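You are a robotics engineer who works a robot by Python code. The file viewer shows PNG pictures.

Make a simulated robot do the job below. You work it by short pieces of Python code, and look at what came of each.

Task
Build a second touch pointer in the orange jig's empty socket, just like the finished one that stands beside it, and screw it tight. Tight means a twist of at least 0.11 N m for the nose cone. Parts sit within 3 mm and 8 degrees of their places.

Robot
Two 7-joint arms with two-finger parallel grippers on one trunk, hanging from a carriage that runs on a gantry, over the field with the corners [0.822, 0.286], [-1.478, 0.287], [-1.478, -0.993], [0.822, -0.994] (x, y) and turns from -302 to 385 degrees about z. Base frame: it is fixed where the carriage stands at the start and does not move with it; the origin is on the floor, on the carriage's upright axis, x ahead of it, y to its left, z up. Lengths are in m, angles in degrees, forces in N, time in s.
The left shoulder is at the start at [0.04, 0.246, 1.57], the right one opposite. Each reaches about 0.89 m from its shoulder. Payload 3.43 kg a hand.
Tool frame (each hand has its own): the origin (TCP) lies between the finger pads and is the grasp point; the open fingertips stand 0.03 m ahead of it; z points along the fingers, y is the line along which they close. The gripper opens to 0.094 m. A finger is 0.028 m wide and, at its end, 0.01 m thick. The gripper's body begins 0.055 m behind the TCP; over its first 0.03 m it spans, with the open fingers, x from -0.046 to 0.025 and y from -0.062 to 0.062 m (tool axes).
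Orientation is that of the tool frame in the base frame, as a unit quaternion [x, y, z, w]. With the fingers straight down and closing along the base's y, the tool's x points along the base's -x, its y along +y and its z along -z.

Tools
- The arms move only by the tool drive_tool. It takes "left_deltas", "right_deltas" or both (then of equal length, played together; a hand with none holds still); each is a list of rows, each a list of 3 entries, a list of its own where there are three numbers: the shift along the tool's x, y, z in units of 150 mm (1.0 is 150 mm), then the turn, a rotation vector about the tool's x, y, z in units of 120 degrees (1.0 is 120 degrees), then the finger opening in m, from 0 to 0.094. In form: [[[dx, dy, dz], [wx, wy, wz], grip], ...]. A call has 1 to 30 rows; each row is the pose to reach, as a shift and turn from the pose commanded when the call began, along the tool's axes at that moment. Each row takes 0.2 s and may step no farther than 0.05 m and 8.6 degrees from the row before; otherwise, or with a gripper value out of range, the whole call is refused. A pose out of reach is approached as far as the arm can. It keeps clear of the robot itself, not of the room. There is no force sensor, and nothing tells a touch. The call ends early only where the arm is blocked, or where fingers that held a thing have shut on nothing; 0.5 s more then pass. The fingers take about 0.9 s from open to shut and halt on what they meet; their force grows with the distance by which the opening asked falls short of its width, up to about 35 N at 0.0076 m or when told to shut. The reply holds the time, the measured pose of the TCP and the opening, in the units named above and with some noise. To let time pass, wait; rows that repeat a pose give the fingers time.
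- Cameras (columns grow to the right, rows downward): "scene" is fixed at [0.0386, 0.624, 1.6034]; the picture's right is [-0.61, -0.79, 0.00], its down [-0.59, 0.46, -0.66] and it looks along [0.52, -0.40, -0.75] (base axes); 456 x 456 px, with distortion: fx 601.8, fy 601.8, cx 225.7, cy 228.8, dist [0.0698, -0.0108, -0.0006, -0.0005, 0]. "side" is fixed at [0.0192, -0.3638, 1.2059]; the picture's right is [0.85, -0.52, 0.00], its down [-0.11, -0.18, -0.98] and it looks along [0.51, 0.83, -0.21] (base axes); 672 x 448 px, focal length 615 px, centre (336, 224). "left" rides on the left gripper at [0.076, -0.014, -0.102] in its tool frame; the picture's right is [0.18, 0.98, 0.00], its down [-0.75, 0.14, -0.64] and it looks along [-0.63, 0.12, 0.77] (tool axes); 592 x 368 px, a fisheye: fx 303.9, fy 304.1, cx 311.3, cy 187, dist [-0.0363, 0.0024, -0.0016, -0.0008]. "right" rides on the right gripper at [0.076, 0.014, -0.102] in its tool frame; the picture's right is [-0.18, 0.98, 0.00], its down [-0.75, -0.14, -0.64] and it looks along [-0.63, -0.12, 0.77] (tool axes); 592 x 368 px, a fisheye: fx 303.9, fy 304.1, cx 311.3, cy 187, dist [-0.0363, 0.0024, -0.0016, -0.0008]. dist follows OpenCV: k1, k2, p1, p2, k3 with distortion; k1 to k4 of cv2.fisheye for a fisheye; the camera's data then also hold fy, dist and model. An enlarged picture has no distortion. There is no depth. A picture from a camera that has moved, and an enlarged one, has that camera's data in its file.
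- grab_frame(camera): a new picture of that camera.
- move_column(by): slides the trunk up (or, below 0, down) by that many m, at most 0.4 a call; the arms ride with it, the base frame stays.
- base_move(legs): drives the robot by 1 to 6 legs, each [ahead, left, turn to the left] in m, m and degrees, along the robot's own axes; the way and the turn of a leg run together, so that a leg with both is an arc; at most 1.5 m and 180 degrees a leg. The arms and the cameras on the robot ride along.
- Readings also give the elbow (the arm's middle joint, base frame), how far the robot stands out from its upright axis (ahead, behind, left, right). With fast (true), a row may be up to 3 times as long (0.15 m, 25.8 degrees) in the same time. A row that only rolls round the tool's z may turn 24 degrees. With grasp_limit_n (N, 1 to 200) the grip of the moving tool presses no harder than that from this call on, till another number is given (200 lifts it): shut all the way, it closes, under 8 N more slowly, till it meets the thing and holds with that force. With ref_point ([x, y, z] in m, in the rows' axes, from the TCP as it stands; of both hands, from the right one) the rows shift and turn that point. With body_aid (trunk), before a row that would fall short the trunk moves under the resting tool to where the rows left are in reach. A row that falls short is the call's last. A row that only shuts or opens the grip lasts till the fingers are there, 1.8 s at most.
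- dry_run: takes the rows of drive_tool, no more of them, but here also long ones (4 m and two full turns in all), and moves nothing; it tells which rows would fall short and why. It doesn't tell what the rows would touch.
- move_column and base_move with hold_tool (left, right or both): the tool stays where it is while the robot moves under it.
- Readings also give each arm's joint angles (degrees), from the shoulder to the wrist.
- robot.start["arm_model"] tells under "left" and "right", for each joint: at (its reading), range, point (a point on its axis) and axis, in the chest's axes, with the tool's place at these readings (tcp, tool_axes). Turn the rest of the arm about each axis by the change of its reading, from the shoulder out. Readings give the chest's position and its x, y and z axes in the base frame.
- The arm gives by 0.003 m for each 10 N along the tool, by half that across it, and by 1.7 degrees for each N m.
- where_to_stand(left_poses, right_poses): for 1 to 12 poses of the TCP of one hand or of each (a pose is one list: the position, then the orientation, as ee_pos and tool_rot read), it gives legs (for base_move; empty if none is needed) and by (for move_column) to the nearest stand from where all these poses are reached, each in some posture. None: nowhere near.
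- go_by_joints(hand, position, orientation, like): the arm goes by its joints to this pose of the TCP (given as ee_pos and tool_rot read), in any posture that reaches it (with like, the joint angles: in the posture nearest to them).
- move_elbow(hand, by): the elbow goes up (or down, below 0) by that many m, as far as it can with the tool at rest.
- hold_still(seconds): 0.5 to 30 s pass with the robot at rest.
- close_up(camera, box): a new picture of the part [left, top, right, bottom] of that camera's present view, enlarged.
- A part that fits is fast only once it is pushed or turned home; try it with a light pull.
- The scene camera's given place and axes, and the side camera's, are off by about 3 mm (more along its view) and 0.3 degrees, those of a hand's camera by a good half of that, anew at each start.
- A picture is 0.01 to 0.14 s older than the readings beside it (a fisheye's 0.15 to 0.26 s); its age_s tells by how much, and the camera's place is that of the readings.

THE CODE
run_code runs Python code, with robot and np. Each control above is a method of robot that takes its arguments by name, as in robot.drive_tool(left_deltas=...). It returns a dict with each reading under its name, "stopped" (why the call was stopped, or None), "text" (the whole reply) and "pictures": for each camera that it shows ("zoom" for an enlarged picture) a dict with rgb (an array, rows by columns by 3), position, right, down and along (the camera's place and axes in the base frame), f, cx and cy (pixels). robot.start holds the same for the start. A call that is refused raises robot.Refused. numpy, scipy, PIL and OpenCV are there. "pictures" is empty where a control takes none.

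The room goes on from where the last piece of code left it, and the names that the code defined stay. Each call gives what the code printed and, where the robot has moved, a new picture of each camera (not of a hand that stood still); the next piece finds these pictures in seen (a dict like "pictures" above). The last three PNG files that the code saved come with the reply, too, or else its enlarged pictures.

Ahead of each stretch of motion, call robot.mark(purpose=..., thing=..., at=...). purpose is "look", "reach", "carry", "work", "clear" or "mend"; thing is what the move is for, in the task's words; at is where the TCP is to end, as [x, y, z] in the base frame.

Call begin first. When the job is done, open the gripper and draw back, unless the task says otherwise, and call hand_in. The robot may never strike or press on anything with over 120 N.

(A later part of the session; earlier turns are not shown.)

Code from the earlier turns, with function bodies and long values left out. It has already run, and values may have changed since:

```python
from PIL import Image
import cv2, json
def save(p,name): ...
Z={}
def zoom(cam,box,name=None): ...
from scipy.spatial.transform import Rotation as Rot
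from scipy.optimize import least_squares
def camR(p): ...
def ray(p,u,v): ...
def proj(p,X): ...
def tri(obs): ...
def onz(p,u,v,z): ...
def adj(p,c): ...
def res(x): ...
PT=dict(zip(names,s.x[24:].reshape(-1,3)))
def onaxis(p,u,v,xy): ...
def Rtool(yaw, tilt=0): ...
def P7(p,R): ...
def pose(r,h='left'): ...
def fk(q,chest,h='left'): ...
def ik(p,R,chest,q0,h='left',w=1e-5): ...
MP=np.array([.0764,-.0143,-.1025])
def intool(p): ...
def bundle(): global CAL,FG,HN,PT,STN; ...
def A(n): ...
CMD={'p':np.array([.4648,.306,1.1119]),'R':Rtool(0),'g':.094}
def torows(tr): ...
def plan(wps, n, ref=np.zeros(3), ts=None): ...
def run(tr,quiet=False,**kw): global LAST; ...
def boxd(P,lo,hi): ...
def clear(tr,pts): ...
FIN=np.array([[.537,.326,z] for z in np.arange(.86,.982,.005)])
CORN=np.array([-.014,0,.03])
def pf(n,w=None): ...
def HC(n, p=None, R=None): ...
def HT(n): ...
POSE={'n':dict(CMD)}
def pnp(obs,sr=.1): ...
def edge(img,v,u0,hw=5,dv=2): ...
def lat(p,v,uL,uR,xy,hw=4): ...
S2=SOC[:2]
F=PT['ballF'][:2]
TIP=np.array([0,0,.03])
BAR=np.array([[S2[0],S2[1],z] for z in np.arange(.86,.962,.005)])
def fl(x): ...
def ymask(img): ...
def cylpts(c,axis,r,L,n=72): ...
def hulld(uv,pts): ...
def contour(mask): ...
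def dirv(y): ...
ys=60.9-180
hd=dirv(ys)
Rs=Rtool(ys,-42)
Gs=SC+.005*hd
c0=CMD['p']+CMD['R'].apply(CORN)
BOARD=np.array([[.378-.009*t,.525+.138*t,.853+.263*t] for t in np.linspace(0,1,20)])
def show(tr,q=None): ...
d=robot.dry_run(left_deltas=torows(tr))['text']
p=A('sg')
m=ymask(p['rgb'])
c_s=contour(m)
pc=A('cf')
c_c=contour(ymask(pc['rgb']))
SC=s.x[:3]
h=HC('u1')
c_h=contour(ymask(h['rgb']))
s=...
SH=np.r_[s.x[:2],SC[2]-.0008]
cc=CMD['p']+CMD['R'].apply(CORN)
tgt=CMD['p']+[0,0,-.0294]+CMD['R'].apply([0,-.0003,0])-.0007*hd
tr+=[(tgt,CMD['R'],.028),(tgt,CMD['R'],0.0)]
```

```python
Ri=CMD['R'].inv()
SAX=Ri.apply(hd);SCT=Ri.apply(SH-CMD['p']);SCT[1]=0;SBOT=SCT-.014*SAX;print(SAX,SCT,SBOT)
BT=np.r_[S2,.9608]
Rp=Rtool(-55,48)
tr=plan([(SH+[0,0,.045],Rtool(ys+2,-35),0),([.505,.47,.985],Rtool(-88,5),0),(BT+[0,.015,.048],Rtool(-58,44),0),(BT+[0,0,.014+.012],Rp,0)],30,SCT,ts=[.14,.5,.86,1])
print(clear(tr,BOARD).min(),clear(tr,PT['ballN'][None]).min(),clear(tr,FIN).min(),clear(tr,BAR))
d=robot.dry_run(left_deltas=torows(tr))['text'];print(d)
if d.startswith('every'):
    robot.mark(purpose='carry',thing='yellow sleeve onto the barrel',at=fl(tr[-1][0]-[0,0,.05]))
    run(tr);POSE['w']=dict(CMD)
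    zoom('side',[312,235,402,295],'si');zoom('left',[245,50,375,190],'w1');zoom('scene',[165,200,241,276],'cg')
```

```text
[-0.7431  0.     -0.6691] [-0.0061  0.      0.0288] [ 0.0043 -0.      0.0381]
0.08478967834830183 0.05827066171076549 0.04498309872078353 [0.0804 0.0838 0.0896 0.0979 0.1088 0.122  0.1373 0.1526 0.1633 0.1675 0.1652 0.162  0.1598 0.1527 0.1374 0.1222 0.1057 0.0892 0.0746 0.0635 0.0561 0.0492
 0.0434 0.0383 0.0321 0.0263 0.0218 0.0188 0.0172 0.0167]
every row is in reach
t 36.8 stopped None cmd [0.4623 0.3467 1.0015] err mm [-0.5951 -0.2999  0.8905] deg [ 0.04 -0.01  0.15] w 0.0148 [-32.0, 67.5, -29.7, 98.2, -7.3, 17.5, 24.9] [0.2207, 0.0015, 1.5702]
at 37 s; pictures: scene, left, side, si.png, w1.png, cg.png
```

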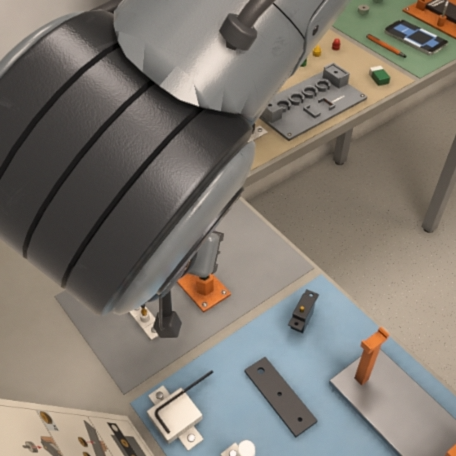

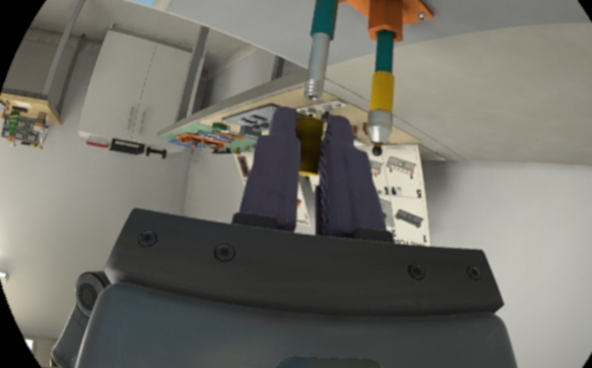

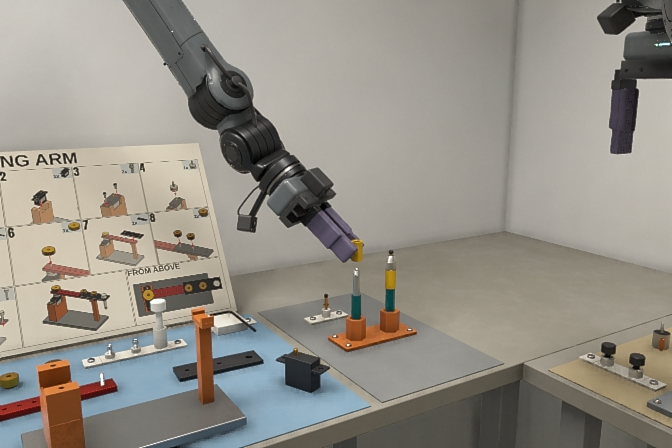

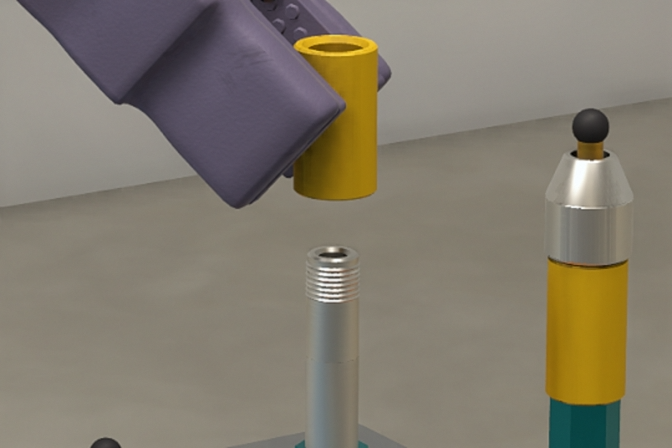

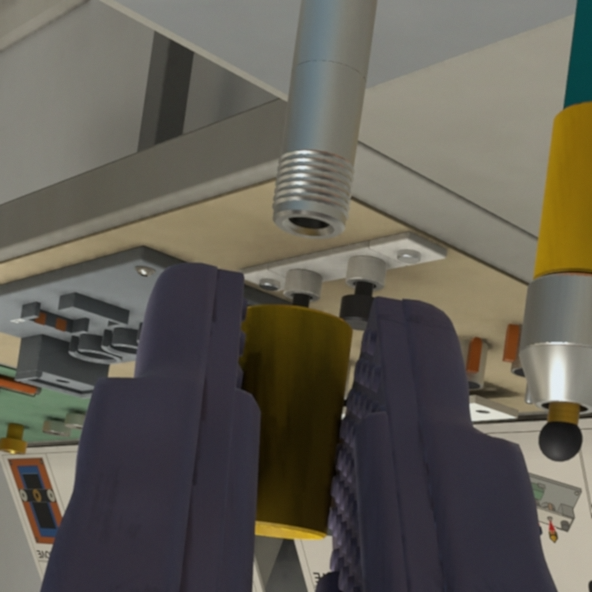

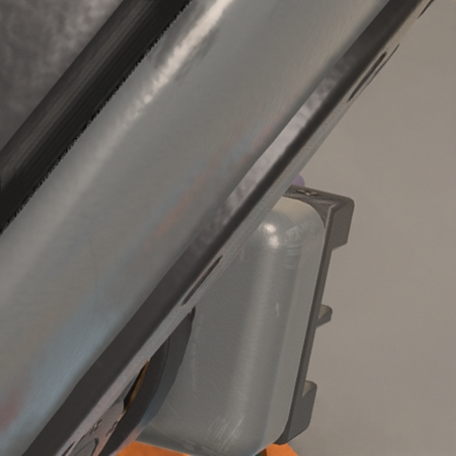

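```python
p=A('si')
for v,l,r in ((186,293,377),(320,308,358),(380,307,358),(430,306,357)): lat(p,v,l,r,S2)
for v in (50,100,130,160,186): 
    u=edge(p['rgb'],v,377,4);print(v,round(u,2),onaxis(p,u,v,S2))
print('bottom',onaxis(p,377,191,S2),'barrel top',onaxis(p,333,253,S2))
h=HC('w1')
for v,l,r in ((10,299,375),(50,293,369),(135,282,356)): lat(h,v,l,r,S2)
for v,u0 in ((335,350),(360,347),(385,345)):
    u=edge(h['rgb'],v,u0,4);print(v,round(u,2),onaxis(h,u,v,S2))
hv=HC('v1')
for v,u0 in ((220,388),(260,384),(300,380),(440,364)):
    u=edge(hv['rgb'],v,u0,4);print('v1',v,round(u,2),onaxis(hv,u,v,S2))
print(proj(h,PT['ballF']),proj(h,BT))
zoom('left',[283,72,343,132],'w2')
im=Z['w2']['rgb'].copy();im=(255*(im/255.)**.6).astype(np.uint8)
for q in proj(HC('w2'),cylpts(CMD['p']+CMD['R'].apply(SCT),np.array([0,0,1.]),.00775,.028)): cv2.circle(im,tuple(np.round(q).astype(int)),1,(255,0,0),-1)
for q in proj(HC('w2'),cylpts(BT-[0,0,.005],np.array([0,0,1.]),.005,.01)): cv2.circle(im,tuple(np.round(q).astype(int)),1,(0,255,0),-1)
Image.fromarray(im).save('ov.png')
```

```text
v=186 L=293.1 R=376.3 z=0.9738 off=0.84mm width=15.52 dir=[ 0.8381 -0.5456]
v=320 L=309.9 R=358.5 z=0.9477 off=0.92mm width=9.13 dir=[ 0.8359 -0.5489]
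v=380 L=306.7 R=358.3 z=0.9359 off=0.66mm width=9.72 dir=[ 0.8363 -0.5483]
v=430 L=307.4 R=357.9 z=0.9260 off=0.76mm width=9.52 dir=[ 0.8361 -0.5485]
50 377.13 (np.float64(1.0), 0.0085)
100 376.59 (np.float64(0.9905), 0.0085)
130 376.39 (np.float64(0.9847), 0.0085)
160 376.36 (np.float64(0.9789), 0.0086)
186 376.31 (np.float64(0.9739), 0.0086)
bottom (np.float64(0.9729), 0.0087) barrel top (np.float64(0.9608), 0.0006)
v=10 L=299.4 R=375.6 z=0.9304 off=0.24mm width=-10.06 dir=[-0.7897 -0.6135]
v=50 L=293.8 R=370.2 z=0.9359 off=0.24mm width=-10.06 dir=[-0.7897 -0.6135]
v=135 L=281.9 R=358.0 z=0.9475 off=0.30mm width=-10.00 dir=[-0.7898 -0.6134]
335 351.74 (np.float64(0.9735), -0.0074)
360 348.87 (np.float64(0.9768), -0.0075)
385 345.3 (np.float64(0.9802), -0.0075)
v1 220 389.08 (np.float64(0.9735), -0.0075)
v1 260 384.78 (np.float64(0.9779), -0.0076)
v1 300 383.92 (np.float64(0.9822), -0.0081)
v1 440 362.21 (np.float64(0.9976), -0.0078)
[560.4475 447.5803] [308.7769 233.4878]
at 37 s; pictures: w2.png, ov.png
```

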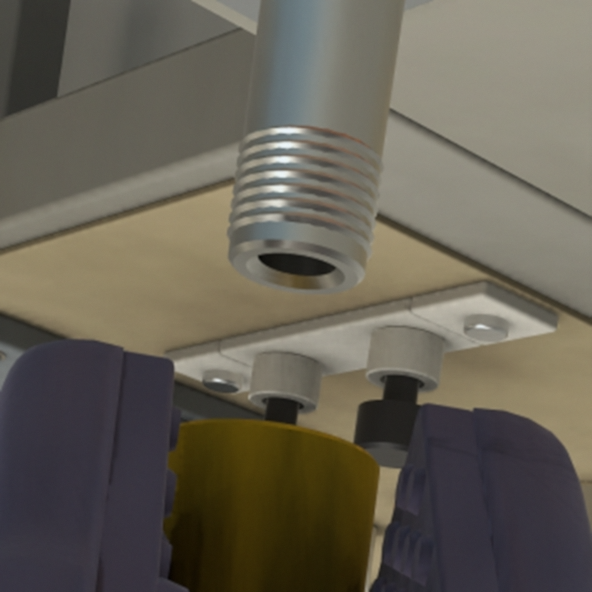

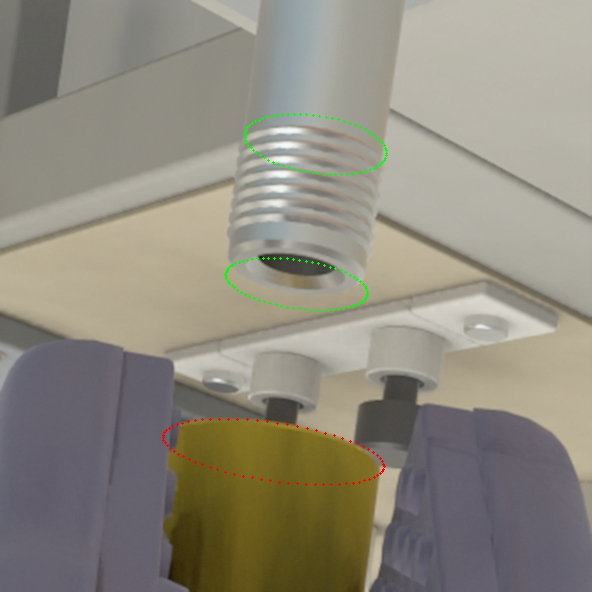

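```python
pw=CMD['p']+np.array([-.0001,.00012,0])
run(plan([(pw+[0,0,-.018],CMD['R'],0)],7))
zoom('side',[312,245,402,305],'sj');zoom('left',[245,50,375,190],'x1')
```

```text
t 38.8 stopped None cmd [0.4622 0.3468 0.9835] err mm [-1.5951  0.4801  0.5905] deg [ 0.04 -0.01  0.15] w 0.0148 [-29.1, 64.5, -31.4, 94.3, -9.2, 18.5, 22.7] [0.2207, 0.0015, 1.5702]
at 39 s; pictures: scene, left, side, sj.png, x1.png
```

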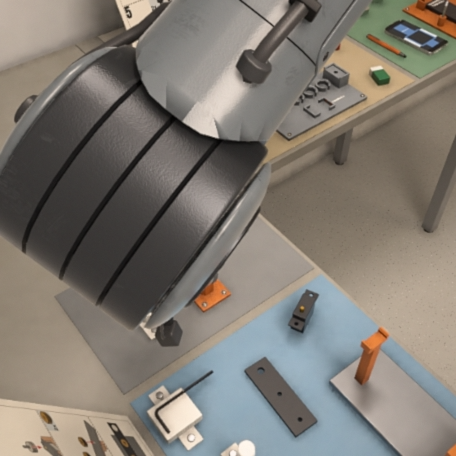

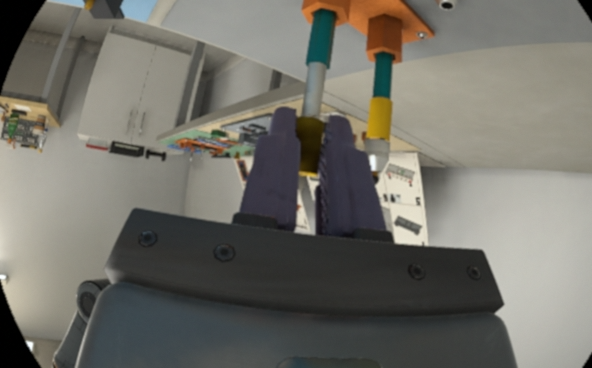

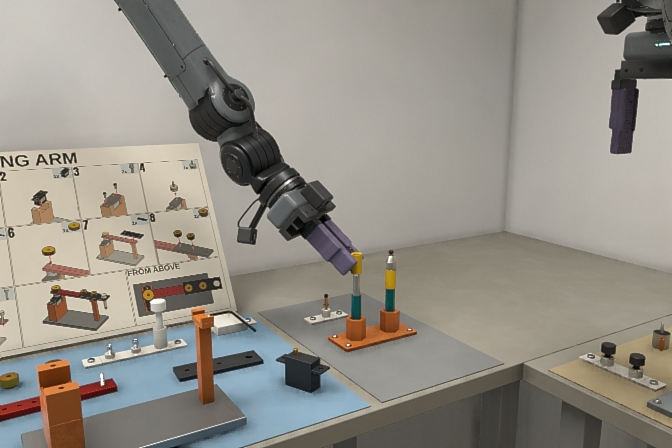

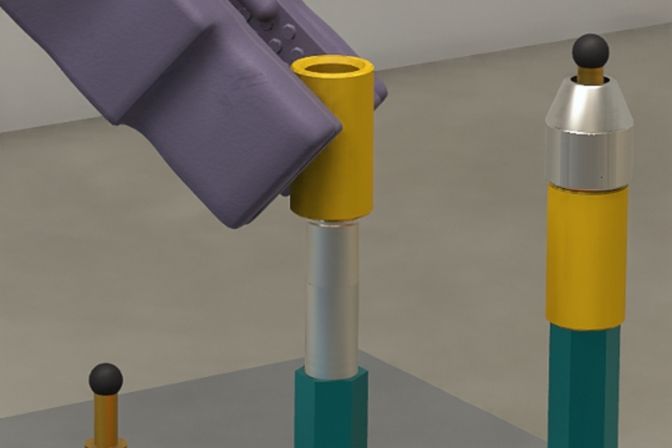

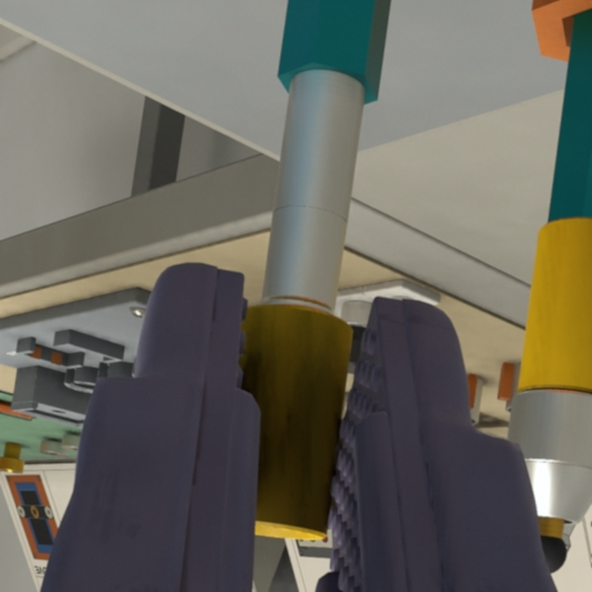

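```python
tr=plan([(pw+[0.0001,0,-.0513],CMD['R'],0)],9);print(clear(tr,FIN).min(),clear(tr,PT['ballN'][None]).min(),tr[-1][0]+CMD['R'].apply(MP))
run(tr)
zoom('side',[322,250,412,310],'sk');zoom('left',[245,50,375,215],'x2')
```

```text
0.04321498232717965 0.07511759424702918 [0.3776 0.4429 0.962 ]
t 41.0 stopped None cmd [0.4623 0.3468 0.9502] err mm [ 0.5049  1.3801 -0.1095] deg [-0.15 -0.14 -0.2 ] w 0.0148 [-24.2, 59.4, -34.3, 86.8, -11.8, 20.9, 19.0] [0.2208, 0.0016, 1.5702]
at 41 s; pictures: scene, left, side, sk.png, x2.png
```

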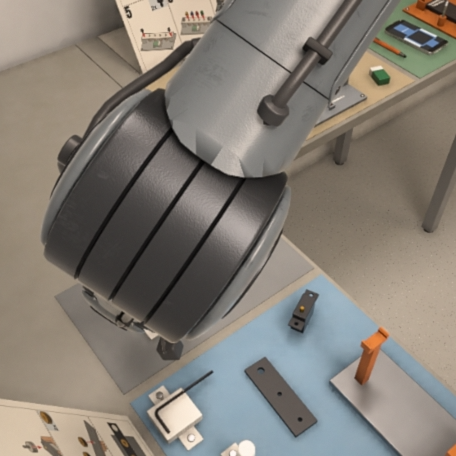

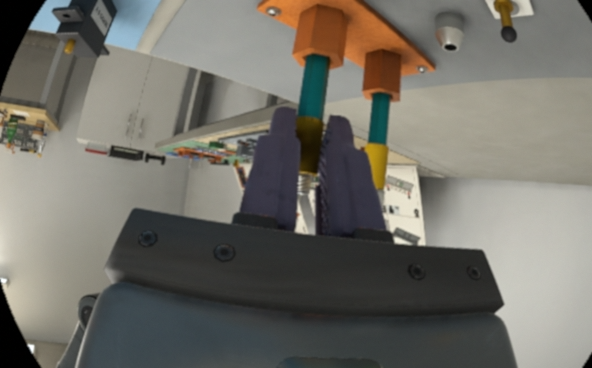

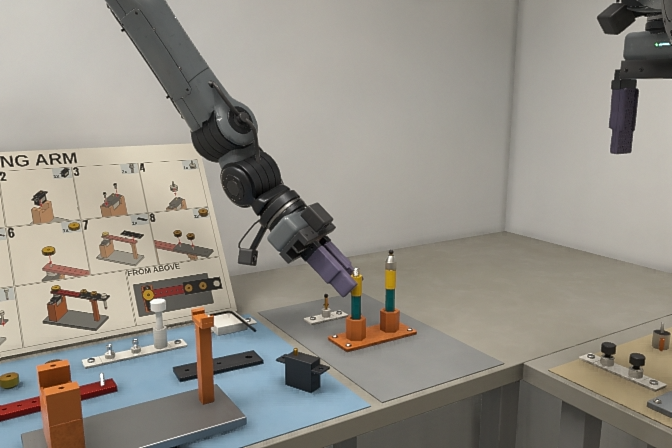

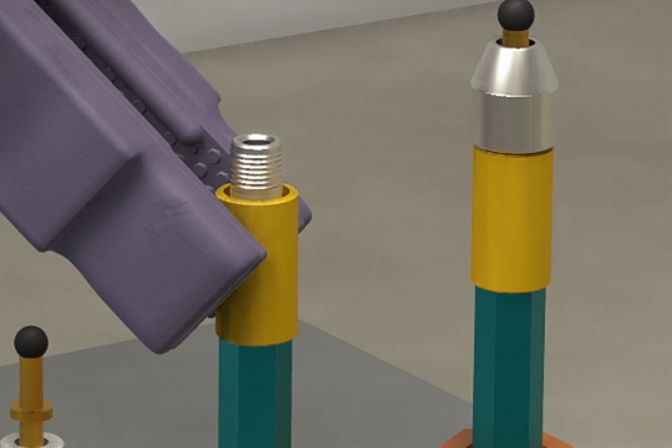

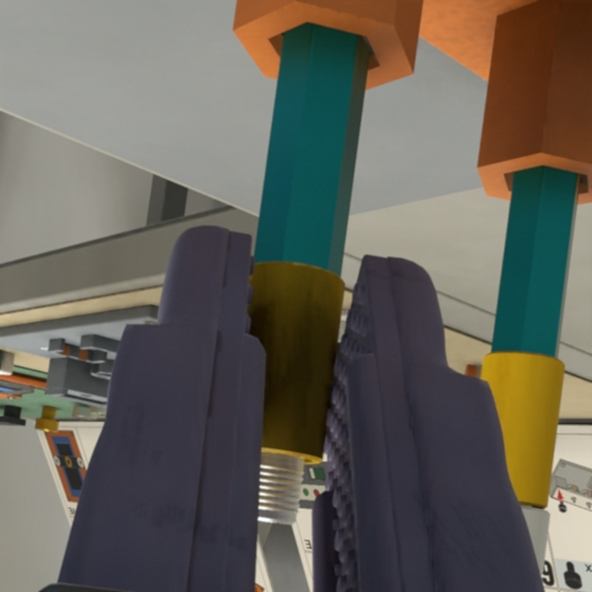

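```python
p=A('sk');print('sleeve bottom',onaxis(p,297,336,S2),'top',onaxis(p,298,194,S2),'finished',onaxis(p,551,282,F))
robot.mark(purpose='clear',thing='yellow sleeve',at=fl(CMD['p']))
run([(CMD['p'],CMD['R'],.034)])
t0=CMD['p']+CMD['R'].apply(TIP);back=-dirv(-55)
Rt=Rtool(-20);TB=PT['ballN'].copy()
tr=plan([(t0+.03*back+[0,0,.022],Rtool(-54,44),.034),(TB+[-.014,-.025,.055],Rtool(-32,15),.034),(TB+[0,0,.02],Rt,.03)],18,TIP)
print(clear(tr,FIN).min(),clear(tr,BAR),clear(tr,TB[None]))
d=robot.dry_run(left_deltas=torows(tr))['text'];print(d)
if d.startswith('every'):
    robot.mark(purpose='reach',thing='ball-ended tip',at=fl(tr[-1][0]-[0,0,.025]))
    run(tr);POSE['y']=dict(CMD)
    zoom('side',[290,262,380,322],'sl');zoom('left',[255,65,365,185],'y1');zoom('scene',[105,270,181,346],'ch')
    print(proj(HC('y1'),TB));pf('sl')
```

```text
sleeve bottom (np.float64(0.9225), 0.0082) top (np.float64(0.9505), 0.0081) finished (np.float64(0.923), 0.0079)
t 42.0 stopped None cmd [0.4623 0.3468 0.9502] err mm [-0.3951  0.0801  0.0905] deg [-0.15 -0.14 -0.2 ] w 0.0346 [-24.1, 59.2, -34.4, 86.5, -11.9, 21.0, 18.9] [0.2208, 0.0015, 1.5701]
0.03351246502688032 [0.     0.0005 0.0071 0.0159 0.0241 0.0293 0.0326 0.034  0.034  0.0355 0.039  0.0439 0.0494 0.0555 0.054  0.0506 0.049  0.0486] [0.0711 0.0714 0.0716 0.0709 0.0672 0.0621 0.0578 0.0549 0.0533 0.0528 0.0528 0.0514 0.0462 0.0381 0.0305 0.0247 0.0212 0.02  ]
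every row is in reach
t 46.0 stopped None cmd [0.4871 0.4257 0.9404] err mm [-0.0524  0.2009 -0.6575] deg [ 0.19 -0.27 -0.15] w 0.0302 [-8.8, 55.6, -28.9, 89.4, -49.9, -33.7, 63.3] [0.2207, 0.0015, 1.5702]
[290.5494 279.1198]
sl sx,sy -1 -1 [349.6067 180.0424]
sl sx,sy 1 -1 [218.2644 188.5167]
sl sx,sy -1 1 [319.2303 134.3228]
sl sx,sy 1 1 [191.8488 142.2768]
at 46 s; pictures: scene, left, side, sl.png, y1.png, ch.png
```

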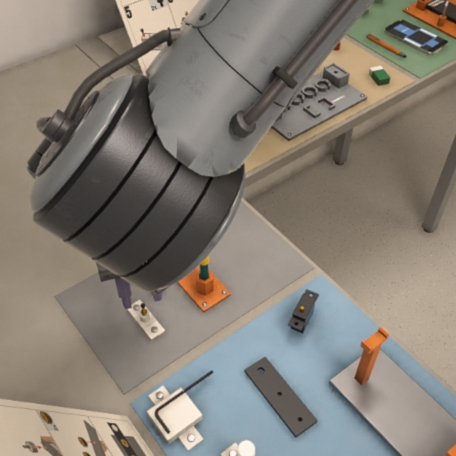

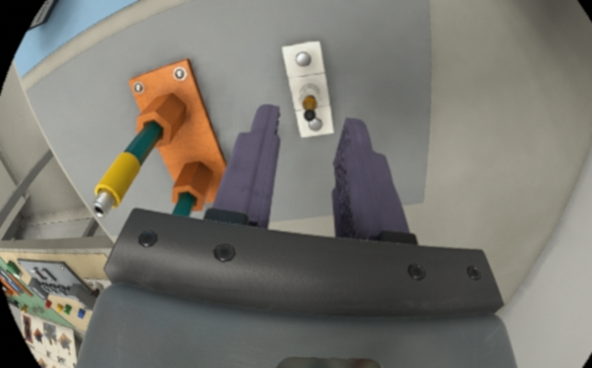

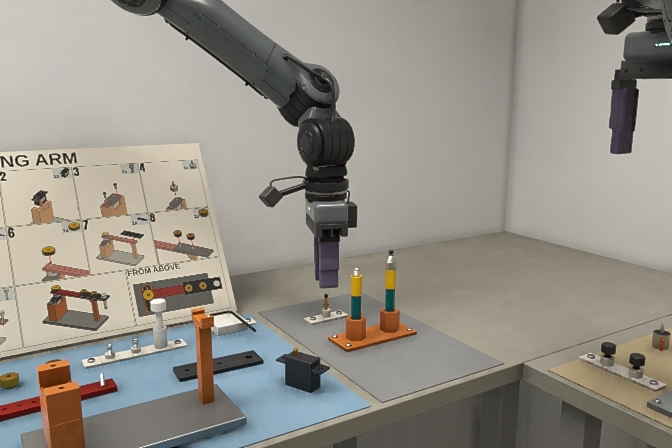

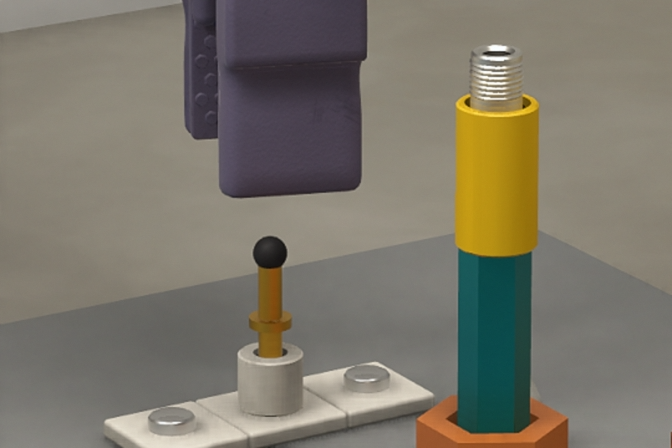

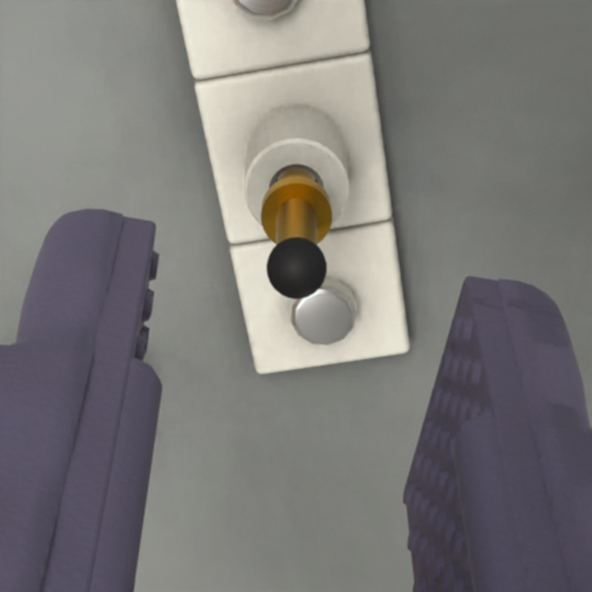

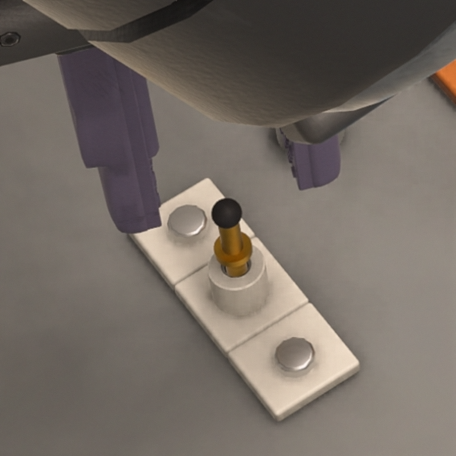

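```python
B=onz(HC('y1'),296.5,267.5,TB[2]-.0006);print(B,CMD['R'].inv().apply(B-CMD['p']))
tgt=B+[0,0,.025]
tr=plan([(tgt,CMD['R'],.02)],7)
tr+=[(tgt,CMD['R'],.02),(tgt,CMD['R'],0.0)]
run(tr,grasp_limit_n=20);POSE['z']=dict(CMD)
zoom('side',[290,262,380,322],'sm');zoom('left',[270,95,350,185],'z1');zoom('scene',[105,270,181,346],'ci')
```

```text
[0.486  0.4266 0.8898] [0.0013 0.0005 0.0506]
t 48.5 stopped None cmd [0.486  0.4266 0.9148] err mm [ 0.0182 -0.2    -0.5575] deg [-0.23  0.04 -0.15] w 0.0055 [-7.1, 52.6, -30.6, 83.5, -47.2, -32.6, 58.7] [0.2208, 0.0015, 1.5702]
at 49 s; pictures: scene, left, side, sm.png, z1.png, ci.png
```

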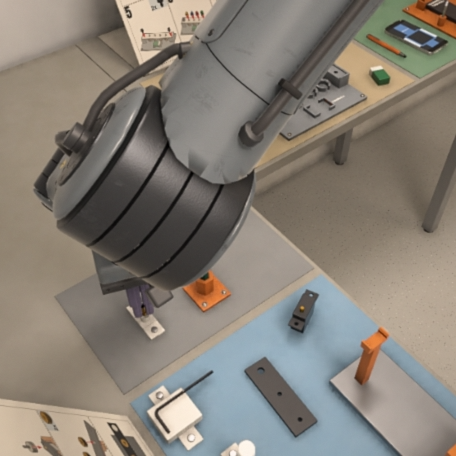

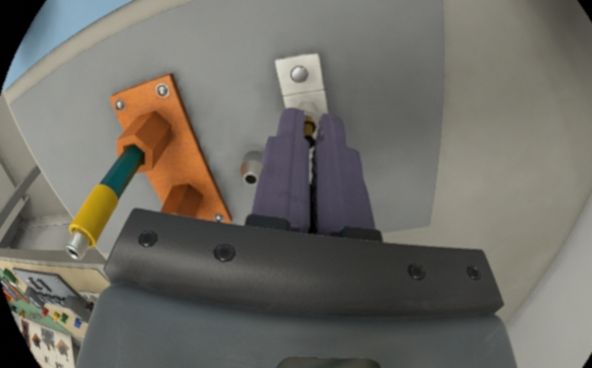

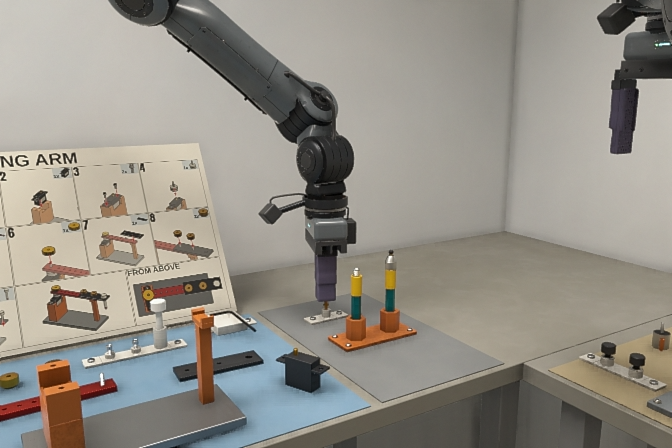

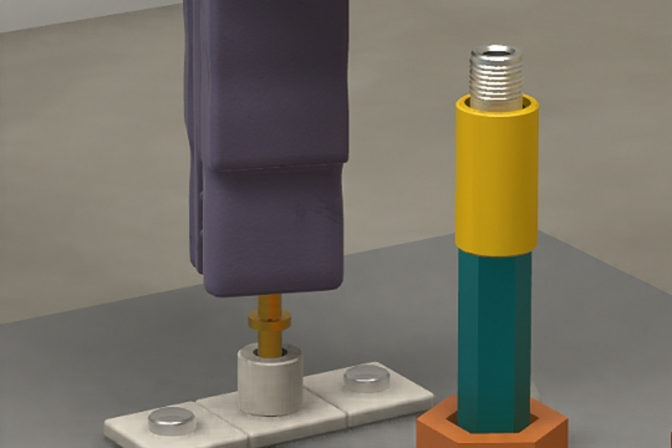

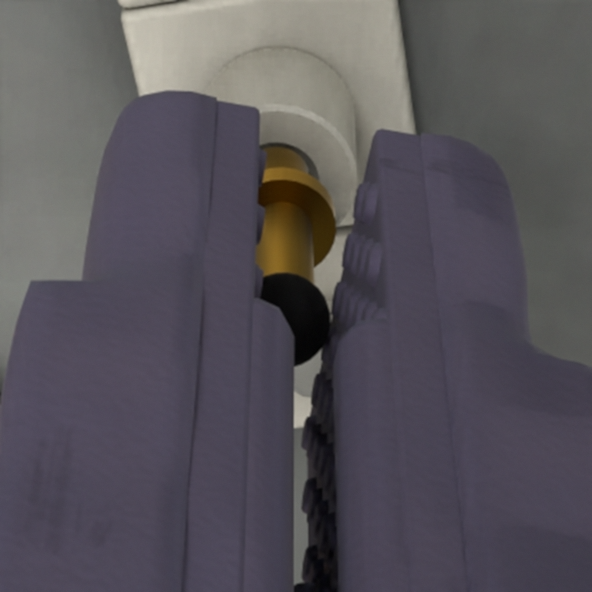

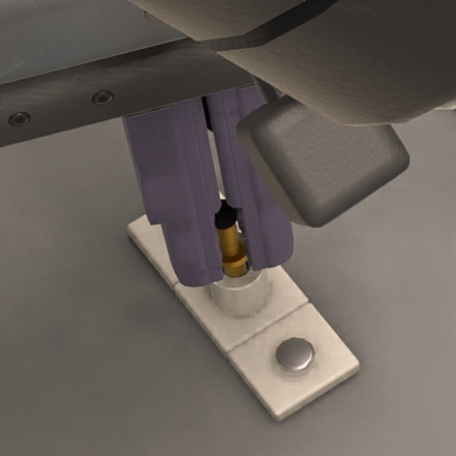

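```python
BALL=np.array([0,0,.025]);b0=CMD['p']+CMD['R'].apply(BALL)
hov=np.r_[S2+[-.0009,.0005],1.006]
tr=plan([(b0+[0,0,.035],Rt,0),(b0+[-.002,-.02,.105],Rt,0),(hov+[0,.008,.012],Rt,0),(hov,Rt,0)],22,BALL,ts=[.27,.52,.86,1])
print(np.array([p+R.apply(BALL) for p,R,g in tr]))
d=robot.dry_run(left_deltas=torows(tr))['text'];print(d)
if d.startswith('every'):
    robot.mark(purpose='carry',thing="tip into the barrel's bore",at=fl(tr[-1][0]-[0,0,.029]))
    run(tr);POSE['A']=dict(CMD)
    zoom('side',[317,225,407,285],'sn');zoom('left',[270,70,360,170],'A1');zoom('scene',[165,200,241,276],'cj')
```

```text
[[0.486  0.4266 0.8901]
 [0.486  0.4266 0.8911]
 [0.486  0.4266 0.8932]
 [0.486  0.4266 0.8971]
 [0.486  0.4266 0.9033]
 [0.486  0.4266 0.9124]
 [0.486  0.4266 0.9227]
 [0.4859 0.4255 0.9364]
 [0.4855 0.4215 0.9563]
 [0.4849 0.4157 0.9766]
 [0.4842 0.4089 0.9918]
 [0.4833 0.4006 0.9992]
 [0.4817 0.3874 1.0053]
 [0.4798 0.3715 1.0105]
 [0.4779 0.3556 1.0146]
 [0.4765 0.3423 1.0171]
 [0.476  0.3341 1.018 ]
 [0.476  0.3303 1.0158]
 [0.476  0.3279 1.0121]
 [0.476  0.3268 1.0088]
 [0.476  0.3264 1.0067]
 [0.476  0.3264 1.006 ]]
every row is in reach
t 53.2 stopped None cmd [0.476  0.3264 1.031 ] err mm [-0.0934  1.5486  0.8   ] deg [-0.23  0.04 -0.15] w 0.0056 [-6.6, 55.8, -28.0, 112.8, -70.8, -44.5, 91.7] [0.2208, 0.0015, 1.5702]
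at 53 s; pictures: scene, left, side, sn.png, A1.png, cj.png
```

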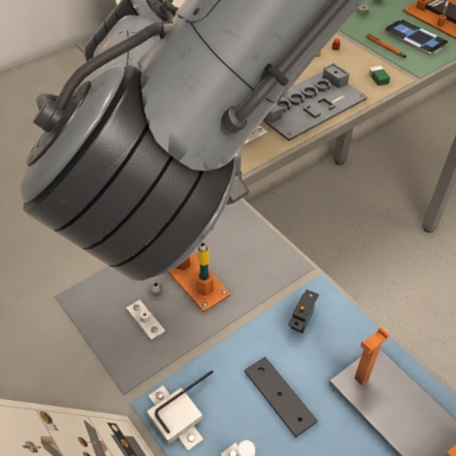

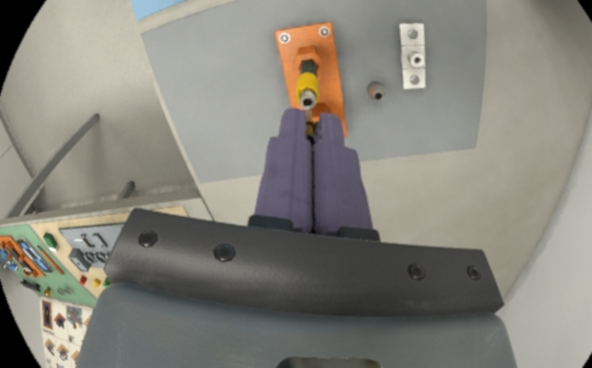

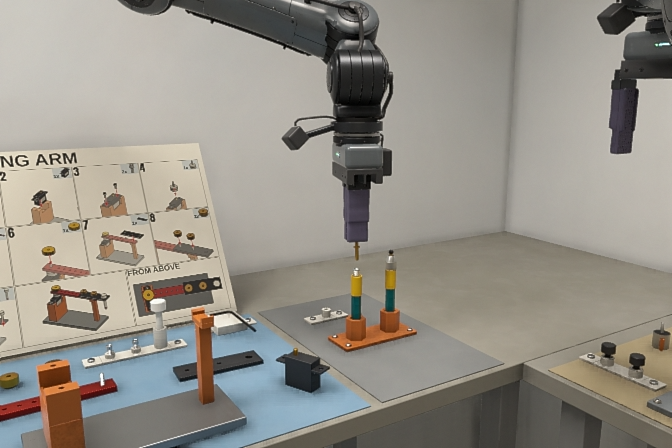

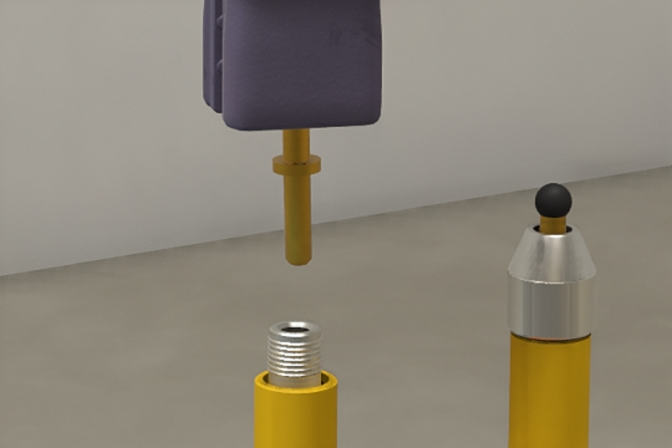

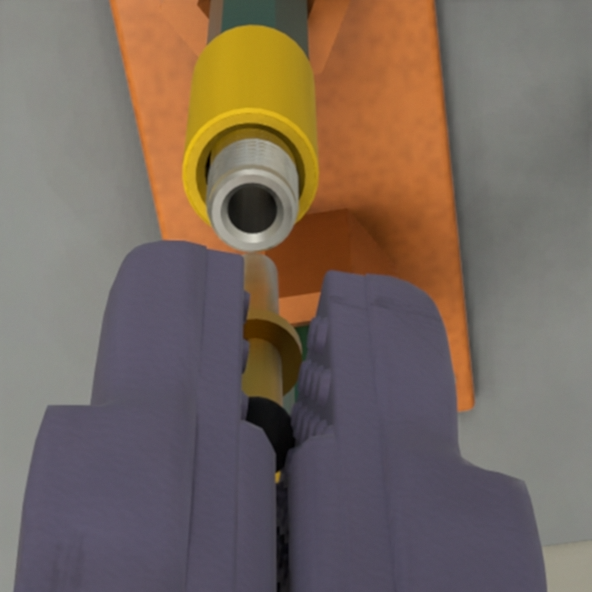

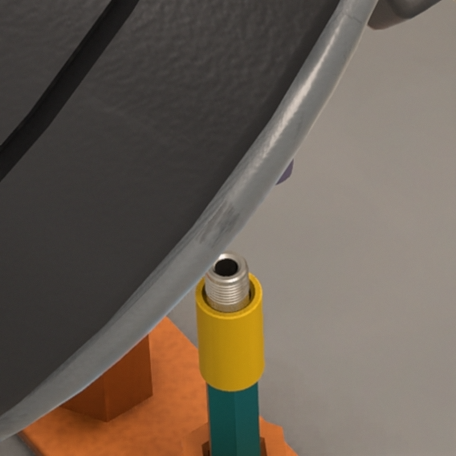

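```python
p=A('sn')
for v,l,r in ((140,283,309),(150,283,309),(190,284,311),(220,284,311),(250,285,311),(400,254,338),(440,254,338)): lat(p,v,l,r,S2)
print('tip end',onaxis(p,298,263,S2),'collar bottom',onaxis(p,273,170,S2),'bore',onaxis(p,294.5,327,S2),onaxis(p,268,350,S2),onaxis(p,321.5,350,S2))
print('bore tri',tri([(p,294.5,327),(A('cj'),226,265.5)]))
h=HC('A1')
Bo=onz(h,252.5,213,.9602);print('bore',Bo,CMD['R'].inv().apply(Bo-CMD['p']))
xy=Bo[:2]
for v,u0 in ((280,277),(290,278),(310,279),(370,282),(385,283),(360,302)):
    u=edge(h['rgb'],v,u0,3);print(v,round(u,2),onaxis(h,u,v,xy))
print(onaxis(h,277,208,xy),onaxis(h,228,208,xy))
zoom('left',[285,85,335,135],'A2')
im=Z['A2']['rgb'].copy()
for zc,rr in ((.9602,.0047),(.9735,.0025),(.991,.0045)):
    for q in proj(HC('A2'),cylpts(np.r_[xy,zc],np.array([0,0,1.]),rr,0.0,36)): cv2.circle(im,tuple(np.round(q).astype(int)),1,(0,255,0),-1)
Image.fromarray(im).save('ov.png')
```

```text
v=140 L=282.5 R=309.2 z=0.9970 off=0.40mm width=4.96 dir=[ 0.8349 -0.5505]
v=150 L=282.7 R=309.3 z=0.9951 off=0.43mm width=4.94 dir=[ 0.8348 -0.5505]
v=190 L=283.5 R=310.1 z=0.9874 off=0.64mm width=4.96 dir=[ 0.8347 -0.5507]
v=220 L=284.2 R=310.5 z=0.9816 off=0.78mm width=4.90 dir=[ 0.8346 -0.5509]
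v=250 L=285.0 R=311.1 z=0.9759 off=0.95mm width=4.87 dir=[ 0.8345 -0.551 ]
v=400 L=254.0 R=336.6 z=0.9467 off=0.62mm width=15.54 dir=[ 0.8382 -0.5453]
v=440 L=253.7 R=336.5 z=0.9388 off=0.63mm width=15.58 dir=[ 0.8382 -0.5453]
tip end (np.float64(0.9733), 0.001) collar bottom (np.float64(0.9912), -0.0038) bore (np.float64(0.9609), 0.0004) (np.float64(0.9564), -0.0046) (np.float64(0.9565), 0.0055)
bore tri (array([0.4774, 0.3258, 0.9609]), array([0.0001, 0.0001]))
bore [0.4762 0.3255 0.9602] [-0.0005 -0.0007  0.0708]
280 277.54 (np.float64(0.9763), -0.0027)
290 278.05 (np.float64(0.9785), -0.0027)
310 278.48 (np.float64(0.9827), -0.0028)
370 281.35 (np.float64(0.9947), -0.003)
385 282.05 (np.float64(0.9974), -0.003)
360 301.64 (np.float64(0.993), -0.0049)
(np.float64(0.959), -0.0027) (np.float64(0.9593), 0.0027)
at 53 s; pictures: A2.png, ov.png
```

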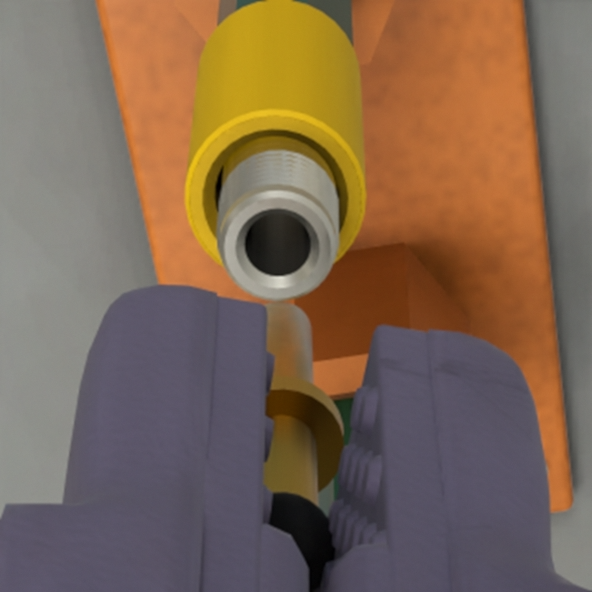

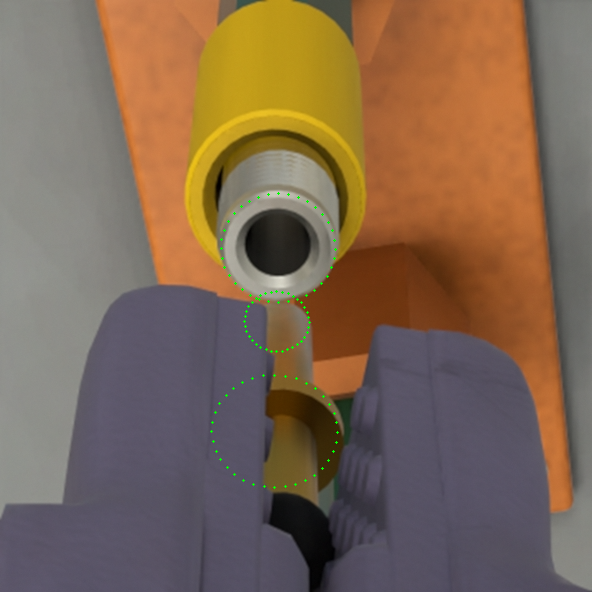

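```python
END=np.array([0,0,.0585]);e0=CMD['p']+CMD['R'].apply(END)
Rn=Rot.from_rotvec(np.radians([.9,1.1,0]))*CMD['R'];d=np.array([-.00076,-.0001,0])
tr=plan([(e0+d+[0,0,-.008],Rn,0),(e0+d+[0,0,-.018],Rn,0)],9,END,ts=[.4,1])
run(tr)
zoom('side',[317,225,407,285],'so');zoom('left',[270,70,360,170],'B1')
```

```text
t 55.1 stopped None cmd [0.4764 0.3253 1.013 ] err mm [ 1.8436  0.5674 -0.382 ] deg [ 0.18 -0.24 -0.04] w 0.0056 [-5.5, 53.4, -30.0, 109.2, -69.9, -46.7, 89.5] [0.2208, 0.0015, 1.5702]
at 55 s; pictures: scene, left, side, so.png, B1.png
```

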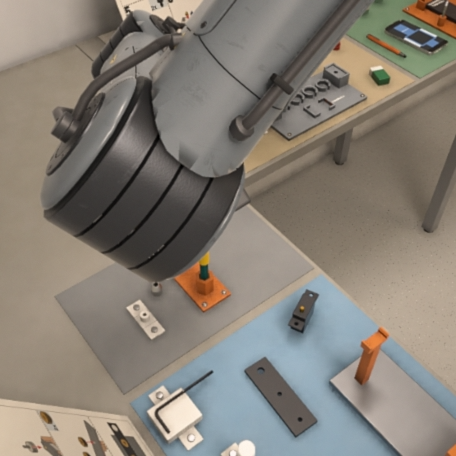

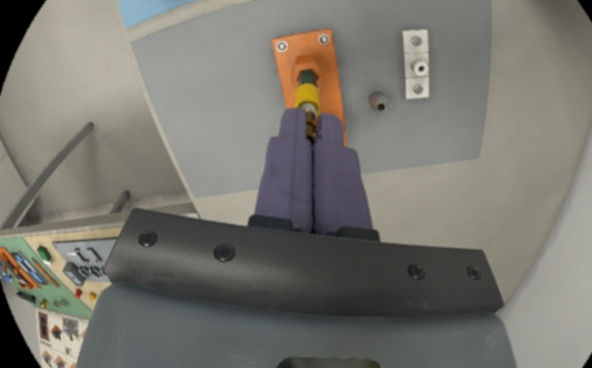

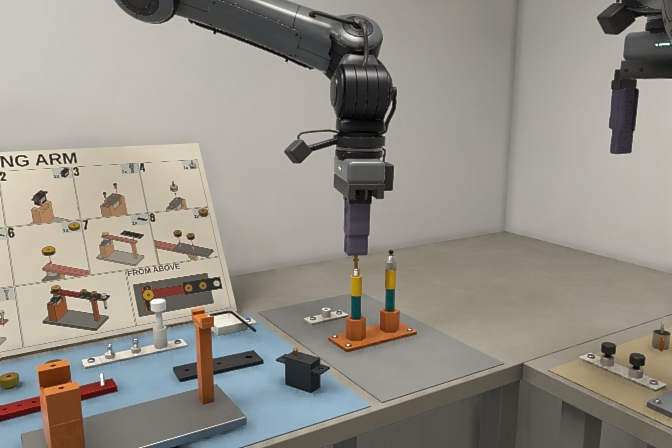

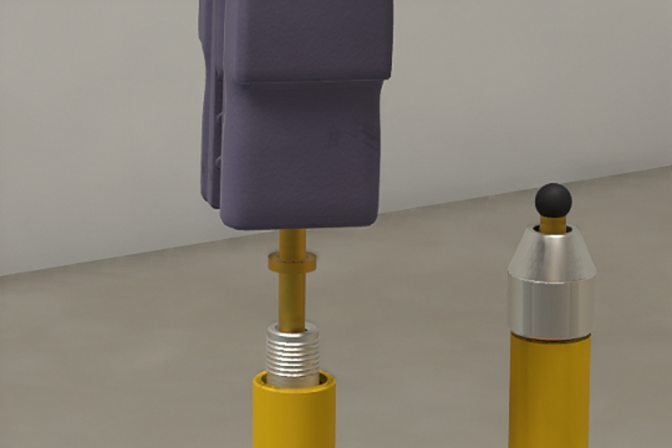

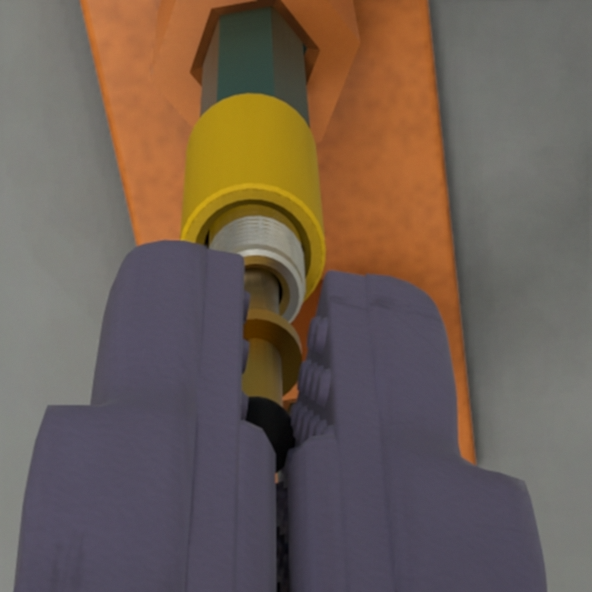

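```python
print(onaxis(A('so'),268,267,S2))
run(plan([(CMD['p']+[.0001,-.00005,-.0138],CMD['R'],0)],6))
zoom('side',[322,240,412,300],'sp');zoom('left',[270,70,360,170],'B2')
```

```text
(np.float64(0.9725), -0.0046)
t 56.5 stopped None cmd [0.4765 0.3253 0.9992] err mm [ 0.7436 -0.1826  1.918 ] deg [ 0.18 -0.24  0.07] w 0.0056 [-5.7, 52.5, -30.7, 107.2, -67.1, -47.1, 86.7] [0.2209, 0.0017, 1.5703]
at 57 s; pictures: scene, left, side, sp.png, B2.png
```

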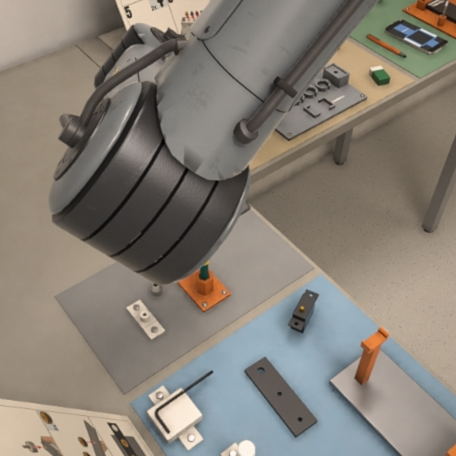

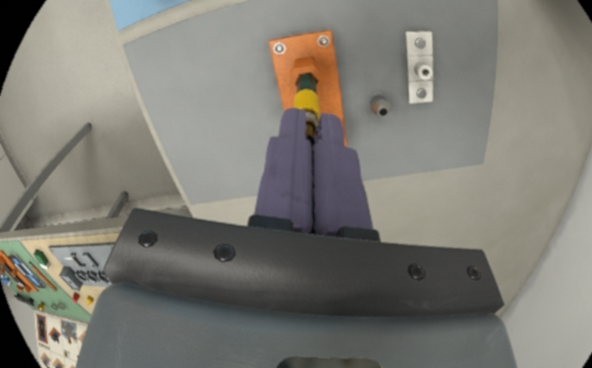

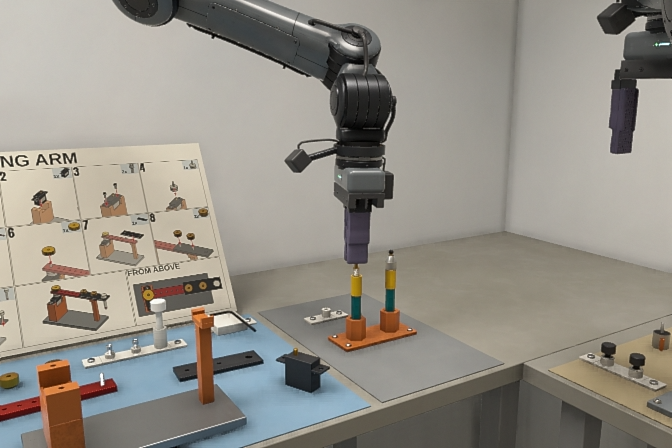

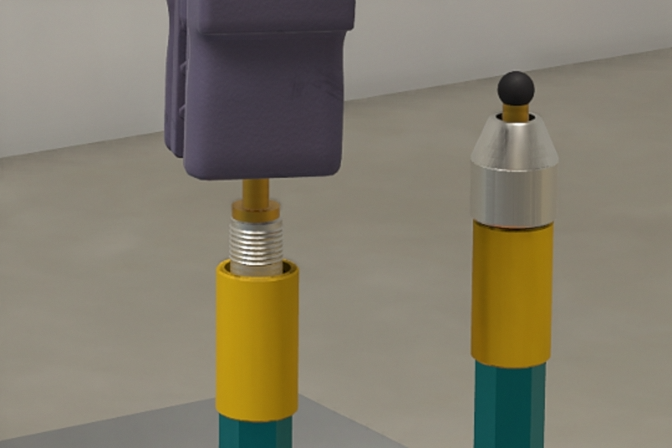

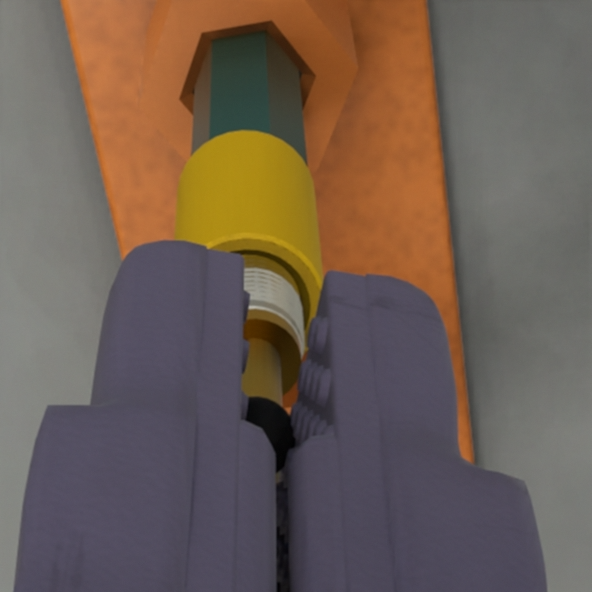

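```python
print('collar bottom',onaxis(A('sp'),232,216,S2))
z=zoom('side',[275,110,500,260],'sq');im=z['rgb'].copy()
for x in np.arange(-.06,.11,.01):
    for zz in np.arange(-.15,.04,.01):
        q=proj(A('sq'),CMD['p']+CMD['R'].apply([x,0,zz]))
        big=abs(x)<1e-6 or abs(zz+.1)<1e-6
        cv2.circle(im,tuple(np.round(q).astype(int)),1,(255,0,0) if big else (0,255,0),-1)
Image.fromarray(im).resize((1344,896)).save('ov.png')
def ontool(p,u,v,axis,val,ps):
    o,d=ray(p,u,v);Ri=ps['R'].inv();o=Ri.apply(o-ps['p']);d=Ri.apply(d);return o+d*(val-o[axis])/d[axis]
for u,v,x in ((192,230,-.046),(334,230,-.046),(192,92,-.046),(334,92,-.046),(53,170,-.02),(469,167,-.02),(48,105,-.02),(478,105,-.02)): print(ontool(A('sh'),u,v,0,x,POSE['v']))
```

```text
collar bottom (np.float64(0.9607), -0.0043)
[-0.046  -0.0155 -0.0688]
[-0.046   0.0162 -0.068 ]
[-0.046  -0.0153 -0.1258]
[-0.046   0.015  -0.1251]
[-0.02   -0.0471 -0.0529]
[-0.02    0.0483 -0.0518]
[-0.02   -0.0475 -0.0805]
[-0.02    0.0491 -0.0783]
at 57 s; pictures: sq.png, ov.png
```

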